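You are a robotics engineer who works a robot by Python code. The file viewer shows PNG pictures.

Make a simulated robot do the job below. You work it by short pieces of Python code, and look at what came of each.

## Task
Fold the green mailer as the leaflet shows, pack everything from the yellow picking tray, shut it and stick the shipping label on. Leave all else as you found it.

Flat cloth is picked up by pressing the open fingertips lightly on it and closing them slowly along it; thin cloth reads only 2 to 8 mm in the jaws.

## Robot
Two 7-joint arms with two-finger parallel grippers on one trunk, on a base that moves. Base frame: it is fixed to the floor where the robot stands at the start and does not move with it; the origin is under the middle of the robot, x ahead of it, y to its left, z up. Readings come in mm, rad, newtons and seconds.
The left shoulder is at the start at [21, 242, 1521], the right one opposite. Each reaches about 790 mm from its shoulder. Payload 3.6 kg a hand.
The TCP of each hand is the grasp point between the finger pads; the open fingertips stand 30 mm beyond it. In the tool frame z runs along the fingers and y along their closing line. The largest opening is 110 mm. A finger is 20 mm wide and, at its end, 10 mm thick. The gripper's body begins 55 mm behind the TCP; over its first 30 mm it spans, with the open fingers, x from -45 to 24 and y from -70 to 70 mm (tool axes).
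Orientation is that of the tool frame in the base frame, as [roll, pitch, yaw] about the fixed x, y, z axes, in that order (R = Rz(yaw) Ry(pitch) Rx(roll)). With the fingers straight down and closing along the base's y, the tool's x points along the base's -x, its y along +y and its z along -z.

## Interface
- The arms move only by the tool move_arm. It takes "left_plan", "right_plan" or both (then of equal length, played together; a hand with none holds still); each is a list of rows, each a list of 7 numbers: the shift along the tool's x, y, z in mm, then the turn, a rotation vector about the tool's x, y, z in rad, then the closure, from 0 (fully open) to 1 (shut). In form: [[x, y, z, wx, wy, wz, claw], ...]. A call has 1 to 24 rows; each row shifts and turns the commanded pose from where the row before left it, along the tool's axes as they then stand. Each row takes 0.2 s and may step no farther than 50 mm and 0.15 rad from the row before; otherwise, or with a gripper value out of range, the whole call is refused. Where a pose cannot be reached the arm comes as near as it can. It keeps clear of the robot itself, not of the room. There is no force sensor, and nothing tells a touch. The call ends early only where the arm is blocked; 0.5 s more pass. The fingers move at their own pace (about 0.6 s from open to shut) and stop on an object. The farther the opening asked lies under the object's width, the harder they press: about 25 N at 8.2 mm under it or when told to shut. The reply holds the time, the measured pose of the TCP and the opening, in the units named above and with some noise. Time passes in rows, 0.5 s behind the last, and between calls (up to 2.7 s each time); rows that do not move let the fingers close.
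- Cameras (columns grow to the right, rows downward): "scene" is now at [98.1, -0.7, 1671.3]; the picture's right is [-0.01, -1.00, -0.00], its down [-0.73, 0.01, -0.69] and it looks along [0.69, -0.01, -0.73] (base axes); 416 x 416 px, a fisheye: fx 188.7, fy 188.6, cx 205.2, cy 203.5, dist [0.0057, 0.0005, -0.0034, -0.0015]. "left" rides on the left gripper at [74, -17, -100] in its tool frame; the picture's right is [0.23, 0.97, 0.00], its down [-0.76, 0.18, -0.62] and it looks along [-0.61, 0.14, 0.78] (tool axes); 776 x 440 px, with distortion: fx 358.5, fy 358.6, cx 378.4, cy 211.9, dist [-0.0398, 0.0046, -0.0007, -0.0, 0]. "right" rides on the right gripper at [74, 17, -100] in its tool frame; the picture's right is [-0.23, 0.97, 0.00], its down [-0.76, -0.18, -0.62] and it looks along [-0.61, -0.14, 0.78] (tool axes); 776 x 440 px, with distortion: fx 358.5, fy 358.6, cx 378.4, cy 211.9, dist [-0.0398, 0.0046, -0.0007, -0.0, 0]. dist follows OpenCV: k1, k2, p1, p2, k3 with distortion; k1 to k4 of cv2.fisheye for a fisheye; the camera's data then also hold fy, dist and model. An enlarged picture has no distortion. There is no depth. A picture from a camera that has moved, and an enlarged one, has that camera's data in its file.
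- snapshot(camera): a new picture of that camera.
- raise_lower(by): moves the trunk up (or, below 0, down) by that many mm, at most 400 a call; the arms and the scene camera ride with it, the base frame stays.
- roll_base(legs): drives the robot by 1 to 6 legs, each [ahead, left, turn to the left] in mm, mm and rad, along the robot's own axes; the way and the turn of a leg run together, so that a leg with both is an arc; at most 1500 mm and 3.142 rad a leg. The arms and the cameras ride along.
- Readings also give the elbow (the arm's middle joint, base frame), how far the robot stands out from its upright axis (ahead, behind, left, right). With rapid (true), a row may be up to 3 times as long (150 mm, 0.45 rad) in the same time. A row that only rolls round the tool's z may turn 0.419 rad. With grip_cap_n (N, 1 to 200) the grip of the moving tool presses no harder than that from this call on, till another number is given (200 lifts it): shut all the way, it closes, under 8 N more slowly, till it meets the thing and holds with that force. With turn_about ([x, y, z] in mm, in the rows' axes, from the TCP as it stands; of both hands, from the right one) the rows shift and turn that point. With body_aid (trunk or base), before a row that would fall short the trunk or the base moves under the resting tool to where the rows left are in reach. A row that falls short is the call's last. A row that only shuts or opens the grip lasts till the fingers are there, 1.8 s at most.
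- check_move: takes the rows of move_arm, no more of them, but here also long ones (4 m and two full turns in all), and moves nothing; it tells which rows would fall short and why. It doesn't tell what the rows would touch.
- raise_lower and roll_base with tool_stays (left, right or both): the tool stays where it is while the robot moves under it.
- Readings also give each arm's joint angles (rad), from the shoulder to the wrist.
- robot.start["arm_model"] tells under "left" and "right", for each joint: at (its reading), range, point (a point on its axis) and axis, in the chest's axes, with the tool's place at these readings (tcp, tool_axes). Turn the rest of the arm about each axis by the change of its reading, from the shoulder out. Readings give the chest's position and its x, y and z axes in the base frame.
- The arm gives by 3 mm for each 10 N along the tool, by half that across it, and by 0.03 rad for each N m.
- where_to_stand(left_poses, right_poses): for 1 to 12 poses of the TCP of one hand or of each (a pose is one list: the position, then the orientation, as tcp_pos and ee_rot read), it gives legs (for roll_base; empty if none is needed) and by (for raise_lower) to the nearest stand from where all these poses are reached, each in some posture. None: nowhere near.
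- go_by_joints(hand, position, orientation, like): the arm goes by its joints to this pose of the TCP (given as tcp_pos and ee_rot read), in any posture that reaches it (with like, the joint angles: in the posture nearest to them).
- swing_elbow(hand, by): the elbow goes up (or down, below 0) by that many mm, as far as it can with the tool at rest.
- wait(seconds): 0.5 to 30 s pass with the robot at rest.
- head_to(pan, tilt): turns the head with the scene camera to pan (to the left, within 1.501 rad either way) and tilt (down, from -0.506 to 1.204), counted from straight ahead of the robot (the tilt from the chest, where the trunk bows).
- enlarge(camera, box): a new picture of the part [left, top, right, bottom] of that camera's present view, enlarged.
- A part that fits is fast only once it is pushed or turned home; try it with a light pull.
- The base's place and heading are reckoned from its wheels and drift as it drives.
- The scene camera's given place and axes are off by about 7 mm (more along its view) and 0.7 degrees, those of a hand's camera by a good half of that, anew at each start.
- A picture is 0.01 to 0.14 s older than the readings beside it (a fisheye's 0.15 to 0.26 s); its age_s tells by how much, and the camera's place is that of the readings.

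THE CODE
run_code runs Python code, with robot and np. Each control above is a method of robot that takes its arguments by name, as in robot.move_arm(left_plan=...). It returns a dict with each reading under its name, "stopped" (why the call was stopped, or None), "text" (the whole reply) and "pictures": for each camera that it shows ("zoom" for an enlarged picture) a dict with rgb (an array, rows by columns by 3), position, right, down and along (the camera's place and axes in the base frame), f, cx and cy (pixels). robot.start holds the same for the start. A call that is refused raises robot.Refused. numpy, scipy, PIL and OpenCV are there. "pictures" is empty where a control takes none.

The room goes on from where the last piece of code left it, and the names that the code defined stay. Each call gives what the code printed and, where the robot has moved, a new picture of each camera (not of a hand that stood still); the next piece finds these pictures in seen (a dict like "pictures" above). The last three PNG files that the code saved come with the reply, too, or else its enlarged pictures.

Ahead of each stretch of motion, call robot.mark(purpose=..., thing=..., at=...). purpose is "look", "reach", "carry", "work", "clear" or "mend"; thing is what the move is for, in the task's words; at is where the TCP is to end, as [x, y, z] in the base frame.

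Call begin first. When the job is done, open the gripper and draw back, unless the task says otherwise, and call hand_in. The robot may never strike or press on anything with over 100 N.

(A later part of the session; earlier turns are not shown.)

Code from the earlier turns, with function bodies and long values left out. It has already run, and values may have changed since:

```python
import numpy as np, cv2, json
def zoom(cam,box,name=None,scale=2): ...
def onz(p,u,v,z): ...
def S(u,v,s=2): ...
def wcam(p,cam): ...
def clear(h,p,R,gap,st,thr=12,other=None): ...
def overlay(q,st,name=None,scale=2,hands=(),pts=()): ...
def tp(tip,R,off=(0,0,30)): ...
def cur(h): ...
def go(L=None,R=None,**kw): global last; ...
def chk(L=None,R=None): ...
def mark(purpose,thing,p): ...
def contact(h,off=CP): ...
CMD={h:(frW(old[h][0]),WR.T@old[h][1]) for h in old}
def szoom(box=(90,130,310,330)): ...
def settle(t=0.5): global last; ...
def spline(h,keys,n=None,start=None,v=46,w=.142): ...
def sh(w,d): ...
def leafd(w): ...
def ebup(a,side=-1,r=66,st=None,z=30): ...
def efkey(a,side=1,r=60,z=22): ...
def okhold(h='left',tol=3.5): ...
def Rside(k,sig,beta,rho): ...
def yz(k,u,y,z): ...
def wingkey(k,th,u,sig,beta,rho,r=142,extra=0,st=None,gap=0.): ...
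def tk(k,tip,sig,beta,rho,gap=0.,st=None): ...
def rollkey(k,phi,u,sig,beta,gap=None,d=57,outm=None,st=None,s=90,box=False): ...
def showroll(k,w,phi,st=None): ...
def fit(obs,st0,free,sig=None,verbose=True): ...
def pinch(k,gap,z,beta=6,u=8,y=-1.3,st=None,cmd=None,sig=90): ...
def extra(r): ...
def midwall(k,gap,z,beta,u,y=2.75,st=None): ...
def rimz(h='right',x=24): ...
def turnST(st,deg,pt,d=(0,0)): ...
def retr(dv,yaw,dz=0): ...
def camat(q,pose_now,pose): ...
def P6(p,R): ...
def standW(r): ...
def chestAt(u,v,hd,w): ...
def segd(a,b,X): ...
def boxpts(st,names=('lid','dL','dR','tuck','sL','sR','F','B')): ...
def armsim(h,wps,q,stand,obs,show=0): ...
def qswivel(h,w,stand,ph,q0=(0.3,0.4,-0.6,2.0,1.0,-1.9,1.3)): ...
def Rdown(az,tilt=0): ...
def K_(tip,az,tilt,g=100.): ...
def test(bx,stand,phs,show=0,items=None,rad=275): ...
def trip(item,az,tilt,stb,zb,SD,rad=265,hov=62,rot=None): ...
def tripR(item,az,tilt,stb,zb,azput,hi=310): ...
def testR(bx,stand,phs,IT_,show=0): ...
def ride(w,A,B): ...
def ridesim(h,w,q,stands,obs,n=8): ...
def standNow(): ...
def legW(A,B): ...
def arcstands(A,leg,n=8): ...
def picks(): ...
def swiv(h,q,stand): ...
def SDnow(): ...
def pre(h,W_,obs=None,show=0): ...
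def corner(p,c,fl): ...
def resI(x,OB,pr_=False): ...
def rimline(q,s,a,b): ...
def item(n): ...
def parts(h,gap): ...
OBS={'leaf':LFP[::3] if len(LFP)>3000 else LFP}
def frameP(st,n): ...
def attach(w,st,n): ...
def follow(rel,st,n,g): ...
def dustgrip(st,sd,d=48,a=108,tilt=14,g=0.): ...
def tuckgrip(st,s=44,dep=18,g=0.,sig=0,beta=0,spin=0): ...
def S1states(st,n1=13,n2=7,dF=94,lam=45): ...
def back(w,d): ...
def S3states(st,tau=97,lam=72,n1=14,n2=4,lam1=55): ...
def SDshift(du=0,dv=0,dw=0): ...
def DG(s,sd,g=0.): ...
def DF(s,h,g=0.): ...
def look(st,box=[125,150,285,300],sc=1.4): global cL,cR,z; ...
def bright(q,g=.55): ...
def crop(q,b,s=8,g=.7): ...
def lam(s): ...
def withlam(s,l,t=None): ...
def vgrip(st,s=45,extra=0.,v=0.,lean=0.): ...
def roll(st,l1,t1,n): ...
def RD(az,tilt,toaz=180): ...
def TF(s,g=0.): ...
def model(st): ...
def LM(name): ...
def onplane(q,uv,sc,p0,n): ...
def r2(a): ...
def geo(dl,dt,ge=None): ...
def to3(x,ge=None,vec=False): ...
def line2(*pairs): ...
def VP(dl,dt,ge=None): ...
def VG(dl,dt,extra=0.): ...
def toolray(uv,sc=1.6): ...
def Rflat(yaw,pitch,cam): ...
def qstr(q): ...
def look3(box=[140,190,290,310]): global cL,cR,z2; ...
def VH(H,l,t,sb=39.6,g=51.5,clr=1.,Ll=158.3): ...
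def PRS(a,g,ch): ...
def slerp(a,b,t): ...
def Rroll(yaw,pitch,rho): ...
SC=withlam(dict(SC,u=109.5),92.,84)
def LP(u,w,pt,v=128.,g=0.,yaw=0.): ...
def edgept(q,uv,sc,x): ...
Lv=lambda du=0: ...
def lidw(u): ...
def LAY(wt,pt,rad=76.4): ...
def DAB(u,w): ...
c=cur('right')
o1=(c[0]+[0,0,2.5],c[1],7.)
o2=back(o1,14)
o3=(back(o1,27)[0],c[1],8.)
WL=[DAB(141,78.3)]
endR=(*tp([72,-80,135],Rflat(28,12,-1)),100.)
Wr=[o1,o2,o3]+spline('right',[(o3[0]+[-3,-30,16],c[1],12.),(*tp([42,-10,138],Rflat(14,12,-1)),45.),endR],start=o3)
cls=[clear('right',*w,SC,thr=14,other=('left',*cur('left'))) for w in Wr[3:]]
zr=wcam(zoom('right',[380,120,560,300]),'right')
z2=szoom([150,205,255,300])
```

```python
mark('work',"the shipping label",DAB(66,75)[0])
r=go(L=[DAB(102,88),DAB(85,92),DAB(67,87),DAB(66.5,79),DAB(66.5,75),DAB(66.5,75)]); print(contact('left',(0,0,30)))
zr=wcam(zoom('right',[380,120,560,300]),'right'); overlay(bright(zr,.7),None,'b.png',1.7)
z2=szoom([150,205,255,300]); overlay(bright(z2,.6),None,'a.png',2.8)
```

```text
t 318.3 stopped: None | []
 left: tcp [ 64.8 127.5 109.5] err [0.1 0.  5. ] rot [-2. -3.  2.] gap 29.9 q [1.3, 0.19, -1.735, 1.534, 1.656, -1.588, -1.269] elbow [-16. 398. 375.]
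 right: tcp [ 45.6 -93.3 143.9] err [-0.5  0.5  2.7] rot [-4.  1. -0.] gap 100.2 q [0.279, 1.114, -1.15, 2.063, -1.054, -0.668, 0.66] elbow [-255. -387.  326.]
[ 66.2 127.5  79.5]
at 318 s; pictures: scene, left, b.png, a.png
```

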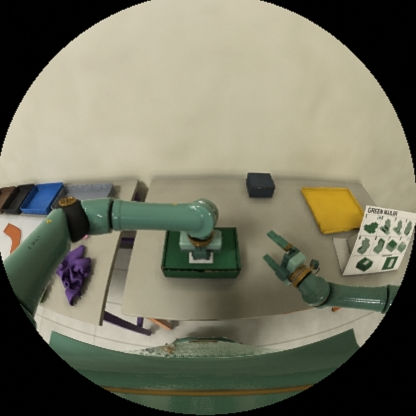

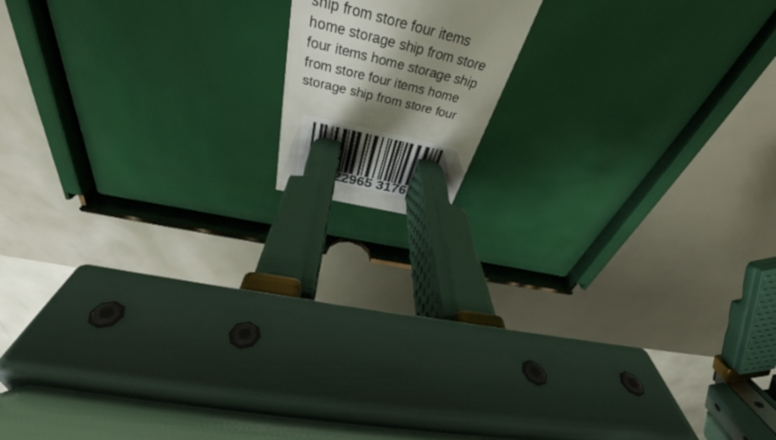

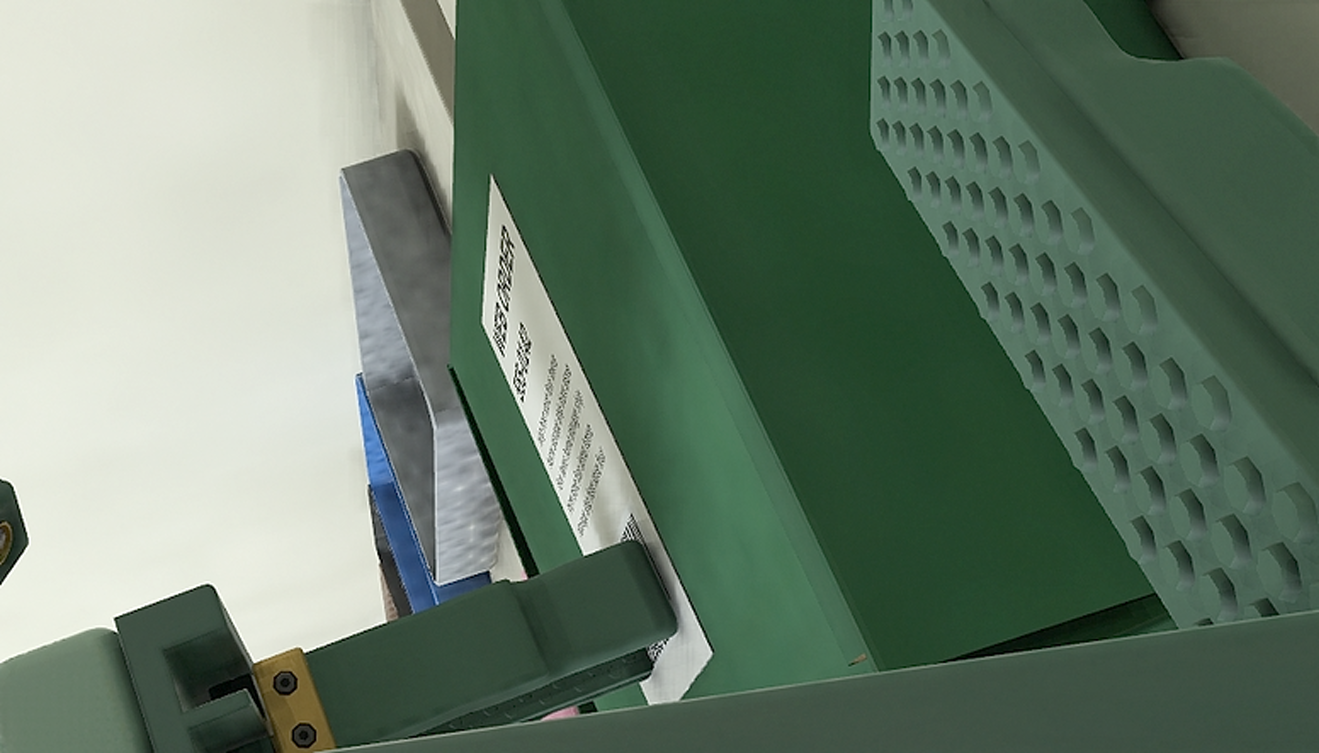

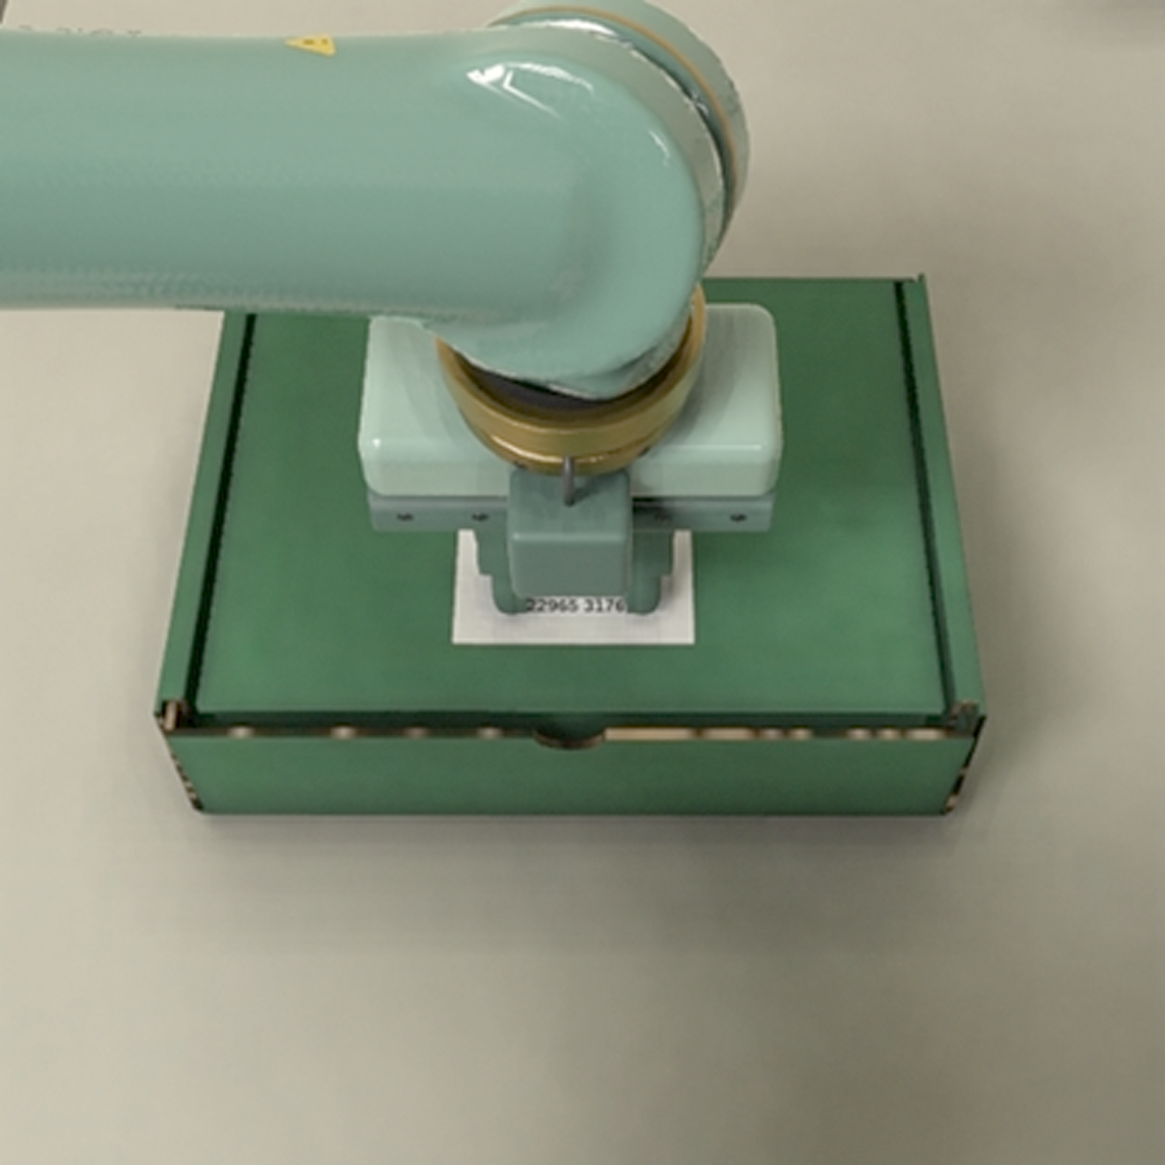

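```python
c=cur('left'); up=sh(c,(0,0,26)); endL=(*tp([55,320,200],RD(0,8)),110.)
WL=[up]+spline('left',[(up[0]+[-2,40,50],c[1],60.),endL],start=up); ok=pre('left',WL,{'leaf':OBS['leaf']})
mark('clear',"the green mailer",endL[0])
r=go(L=WL,R=[(*CMD['right'],110.)],grip_cap_n=200)
z2=szoom([150,205,255,300]); overlay(bright(z2,.6),None,'a.png',2.8)
zr=wcam(zoom('right',[380,20,620,300]),'right'); overlay(bright(zr,.7),None,'b.png',1.7)
```

```text
7 rows {} swivel 92 [ 1.5  0.9 -1.7  2.1  1.8 -1.7 -1.4]
t 320.3 stopped: None | []
 left: tcp [ 50.6 316.  229.7] err [-0.2 -4.  -0. ] rot [ 1.  1. -3.] gap 110.1 q [1.525, 0.86, -1.663, 2.131, 1.791, -1.702, -1.333] elbow [-86. 582. 456.]
 right: tcp [ 48.7 -93.6 144. ] err [2.6 0.2 2.8] rot [-3.  2. -0.] gap 109.6 q [0.281, 1.114, -1.148, 2.063, -1.052, -0.668, 0.658] elbow [-255. -387.  326.]
at 320 s; pictures: scene, right, left, a.png, b.png
```

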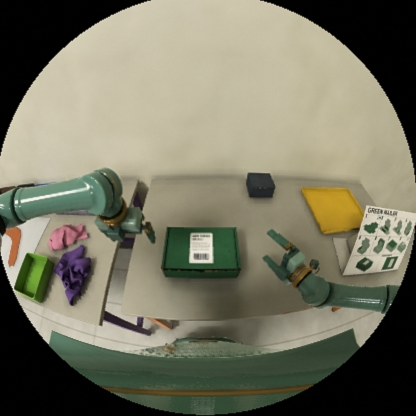

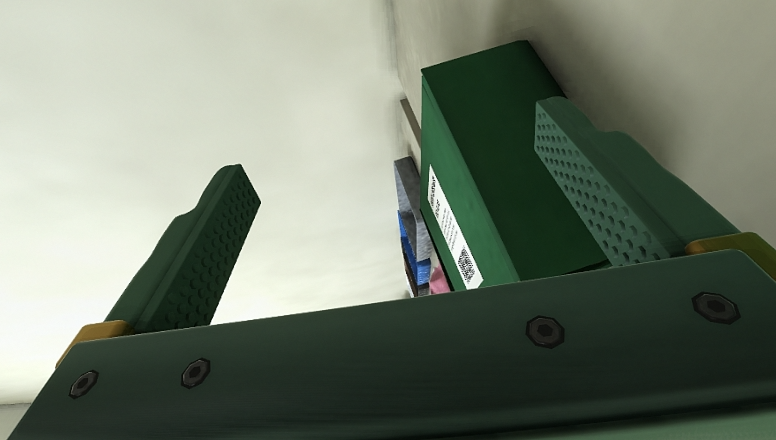

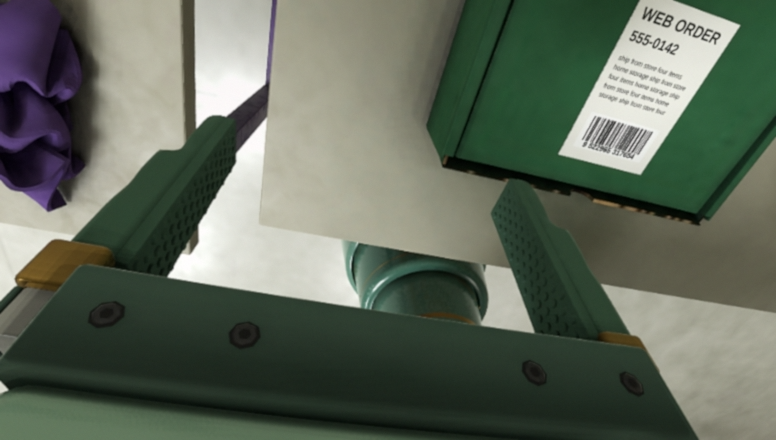

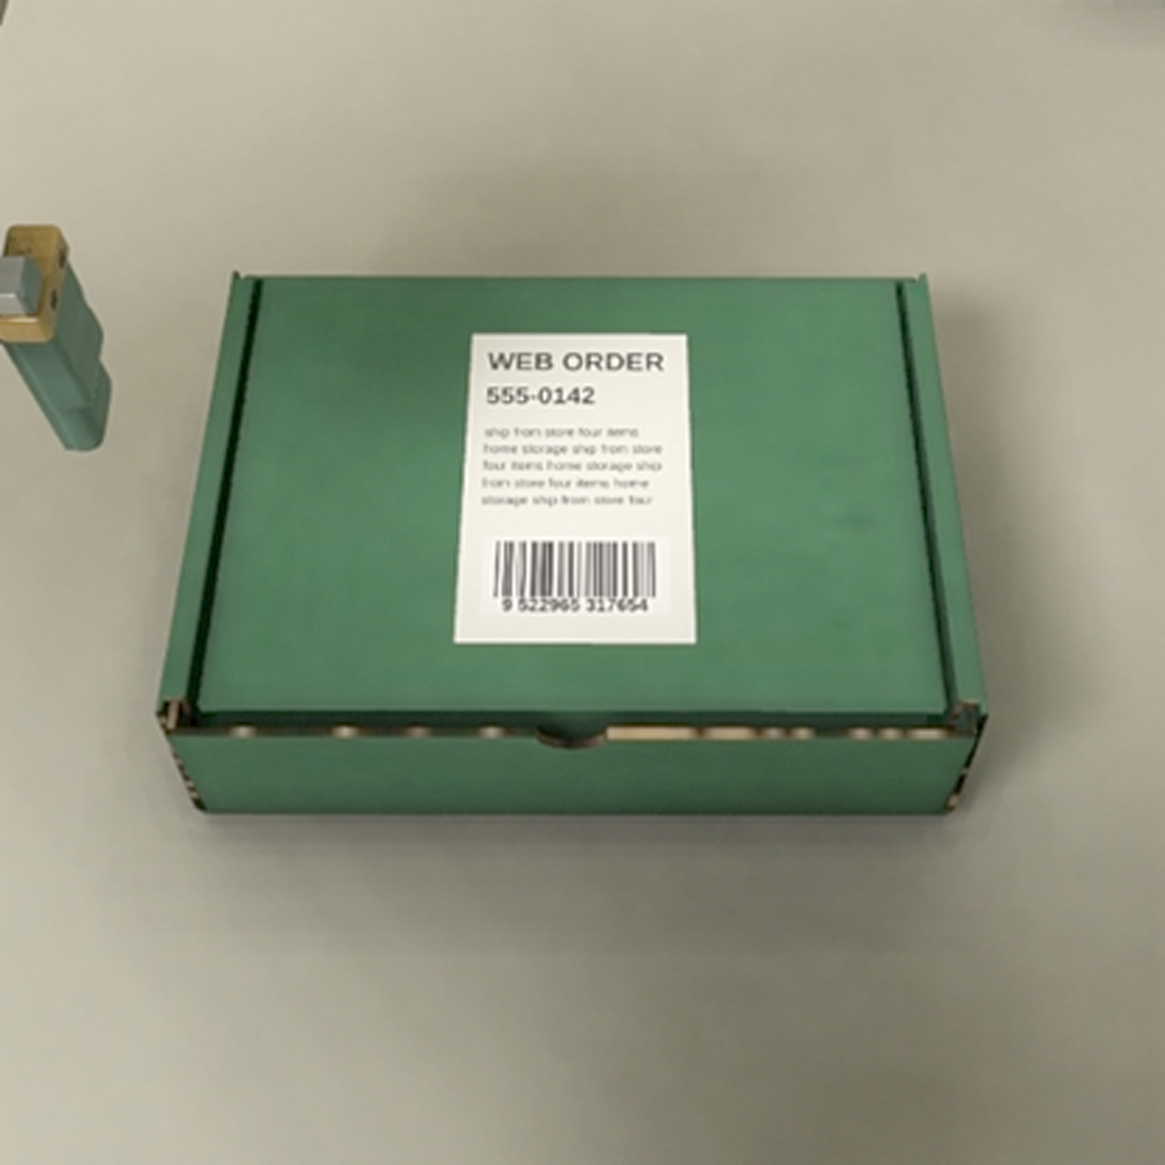

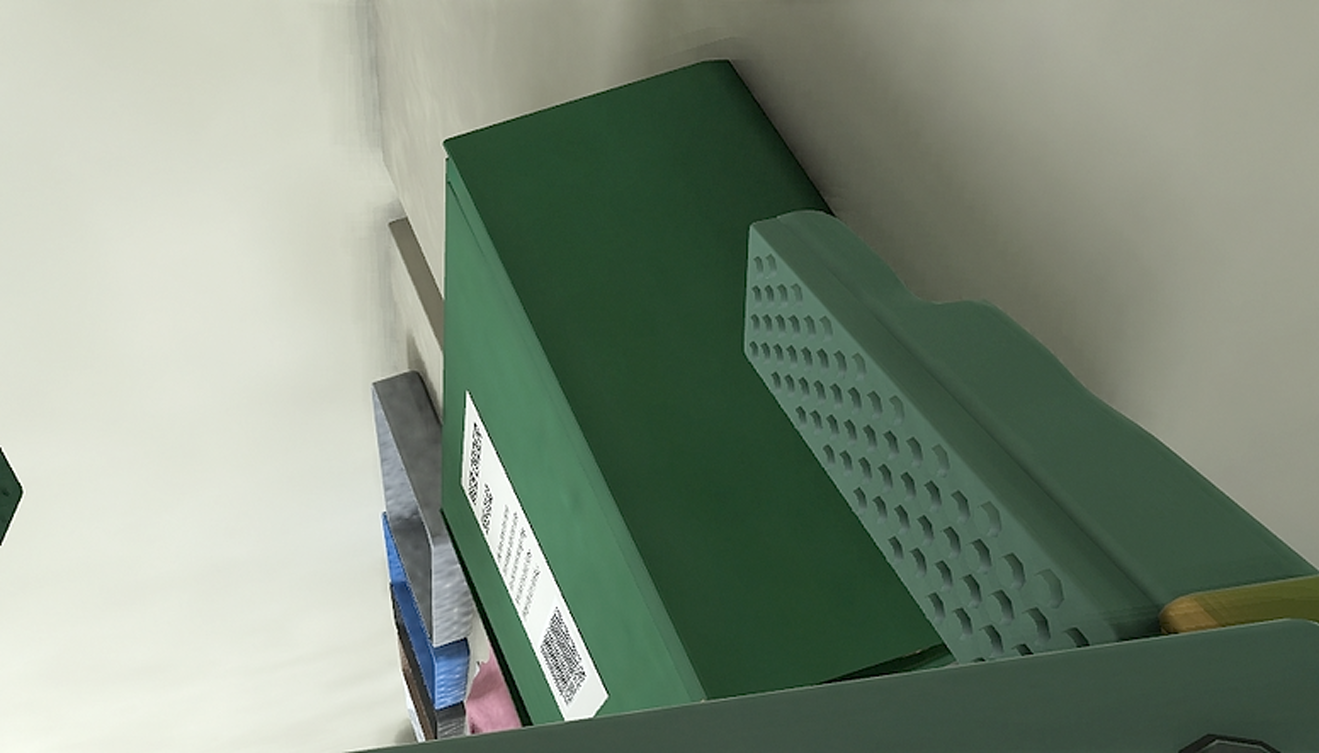

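```python
zA=z2; settle(4.); z2=szoom([150,205,255,300])
d=np.abs(zA['rgb'].astype(float)-z2['rgb']).mean(2); print('change in the box region',d[95:300,50:360].mean().round(2))
def edge_row(q,x0,x1,y0,y1):
    pr=q['rgb'][y0:y1,x0:x1,1].astype(float).mean(1); g=np.abs(np.diff(pr)); i=g.argmax(); return y0+i
print('lid front edge row before/after',edge_row(zA,100,160,245,259),edge_row(z2,100,160,245,259))
lab=np.array([onz(zA,*S(*uv,2.8),w_) for uv,w_ in(((472,334),82.8),((687,334),82.8),((696,643),79),((454,643),79))])
lid=np.array([onz(zA,*S(*uv,2.8),w_) for uv,w_ in(((262,279),83.5),((896,281),83.5),((945,712),78.3),((198,710),78.3))])
ya=lambda P: np.degrees(np.arctan2(*((P[0]+P[1]-P[2]-P[3])[[1,0]])))
print('label centre',lab.mean(0).round(1),'lid centre',lid.mean(0).round(1),'turn',round(ya(lab)-ya(lid),2))
overlay(bright(z2,.6),None,'a.png',2.4)
zt=szoom([235,160,416,290]); overlay(zt,None,'b.png',2.8)
zl=wcam(zoom('left',[400,0,776,260]),'left'); overlay(bright(zl,.6),None,'c.png',1.5)
```

```text
change in the box region 5.06
lid front edge row before/after 253 253
label centre [103.3 127.   80.9] lid centre [104.1 127.6  80.9] turn 0.11
at 324 s; pictures: scene, a.png, b.png, c.png
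```

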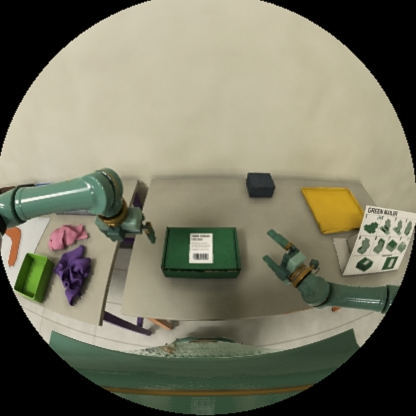

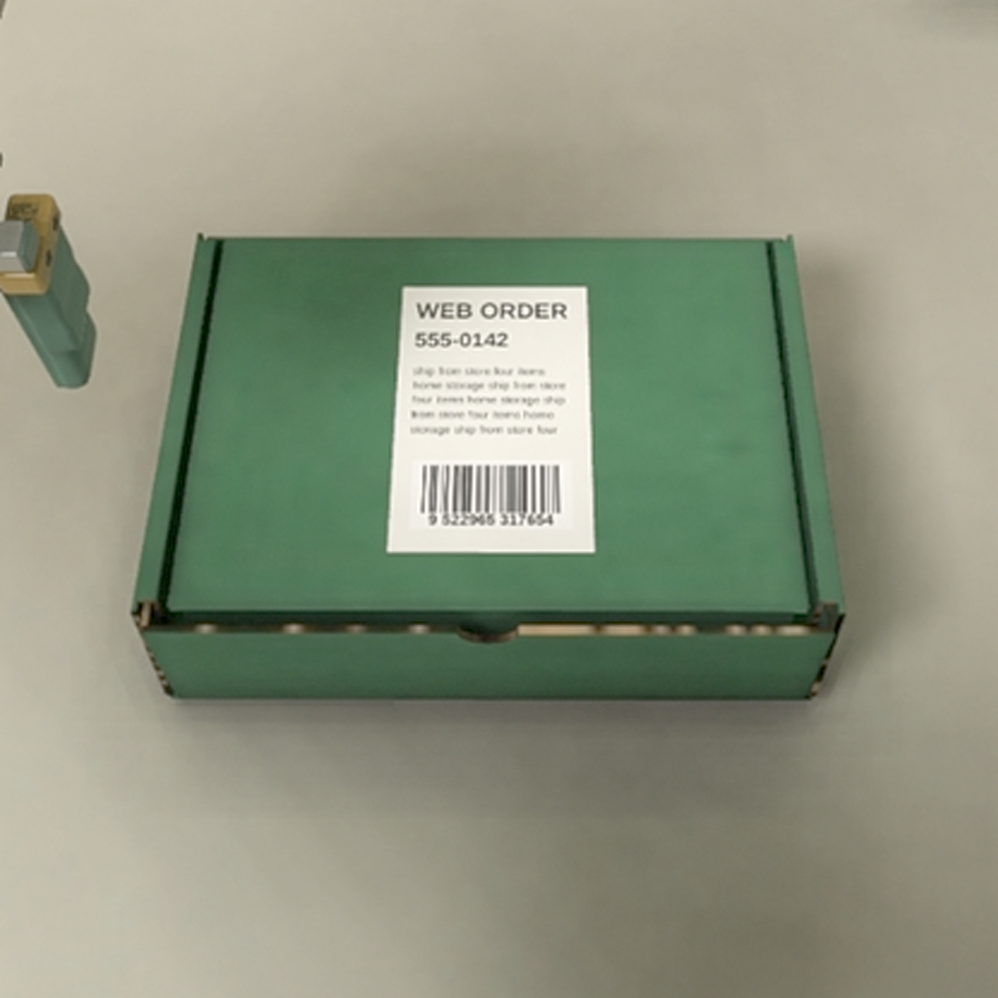

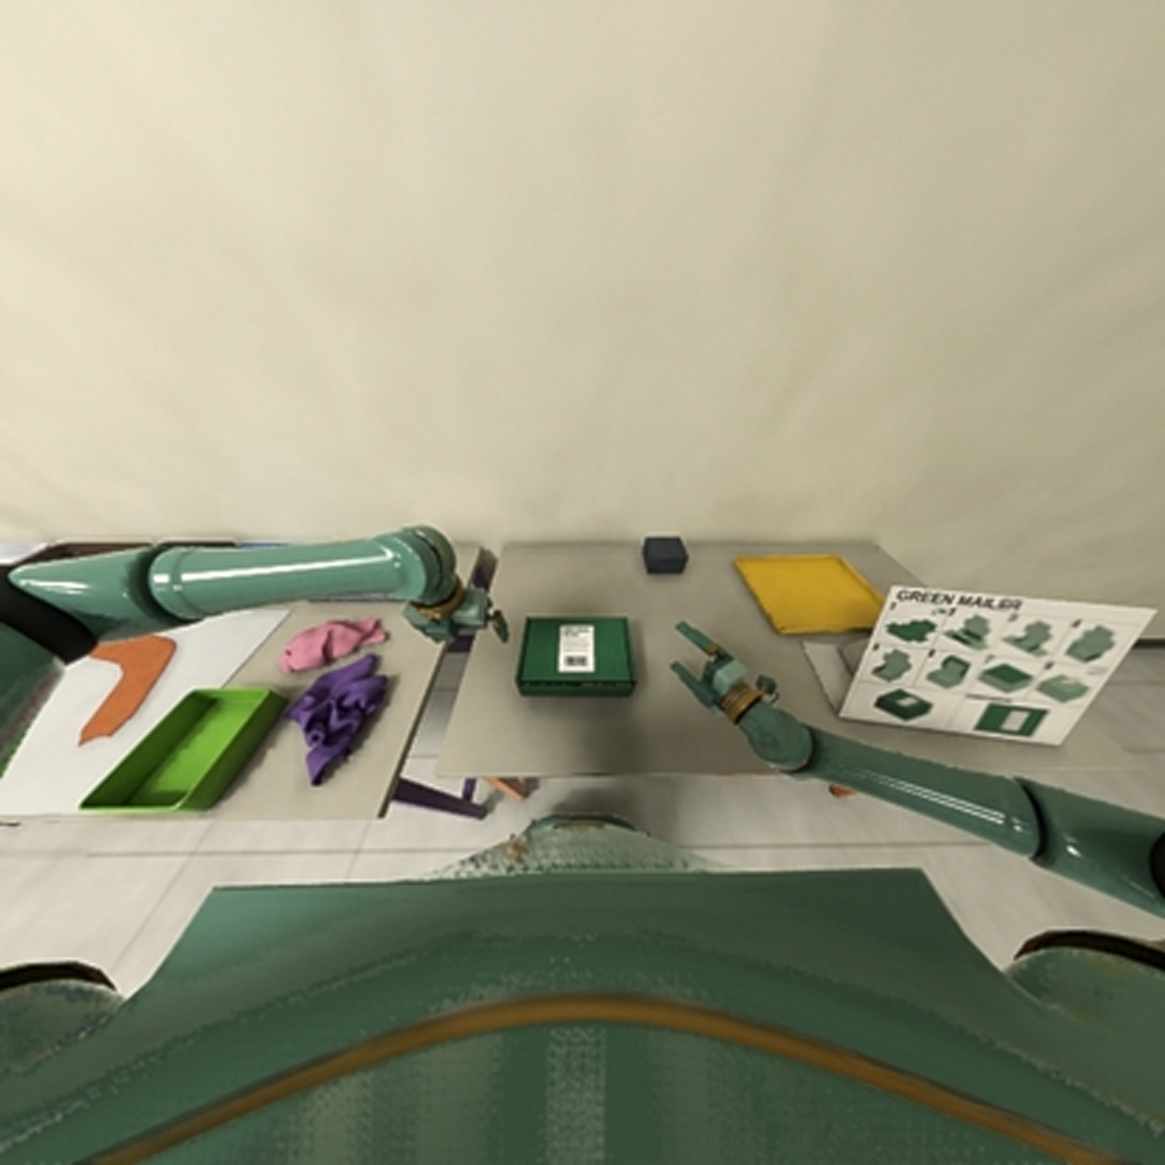

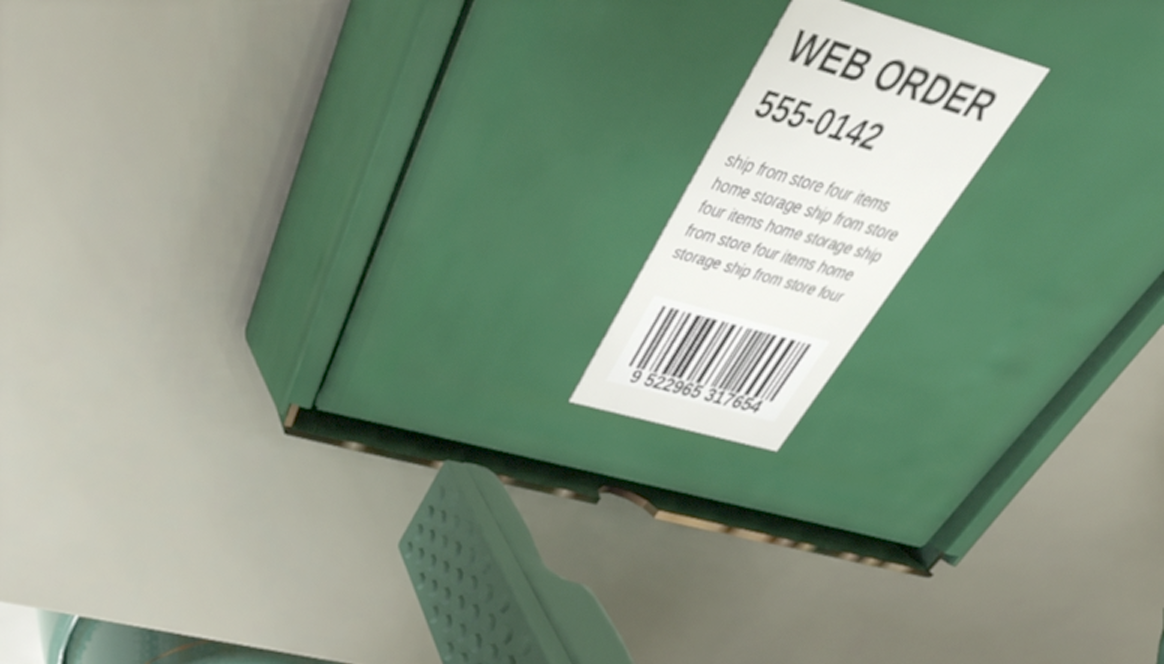

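Request:
hand_in()

```text
Handed in.
```

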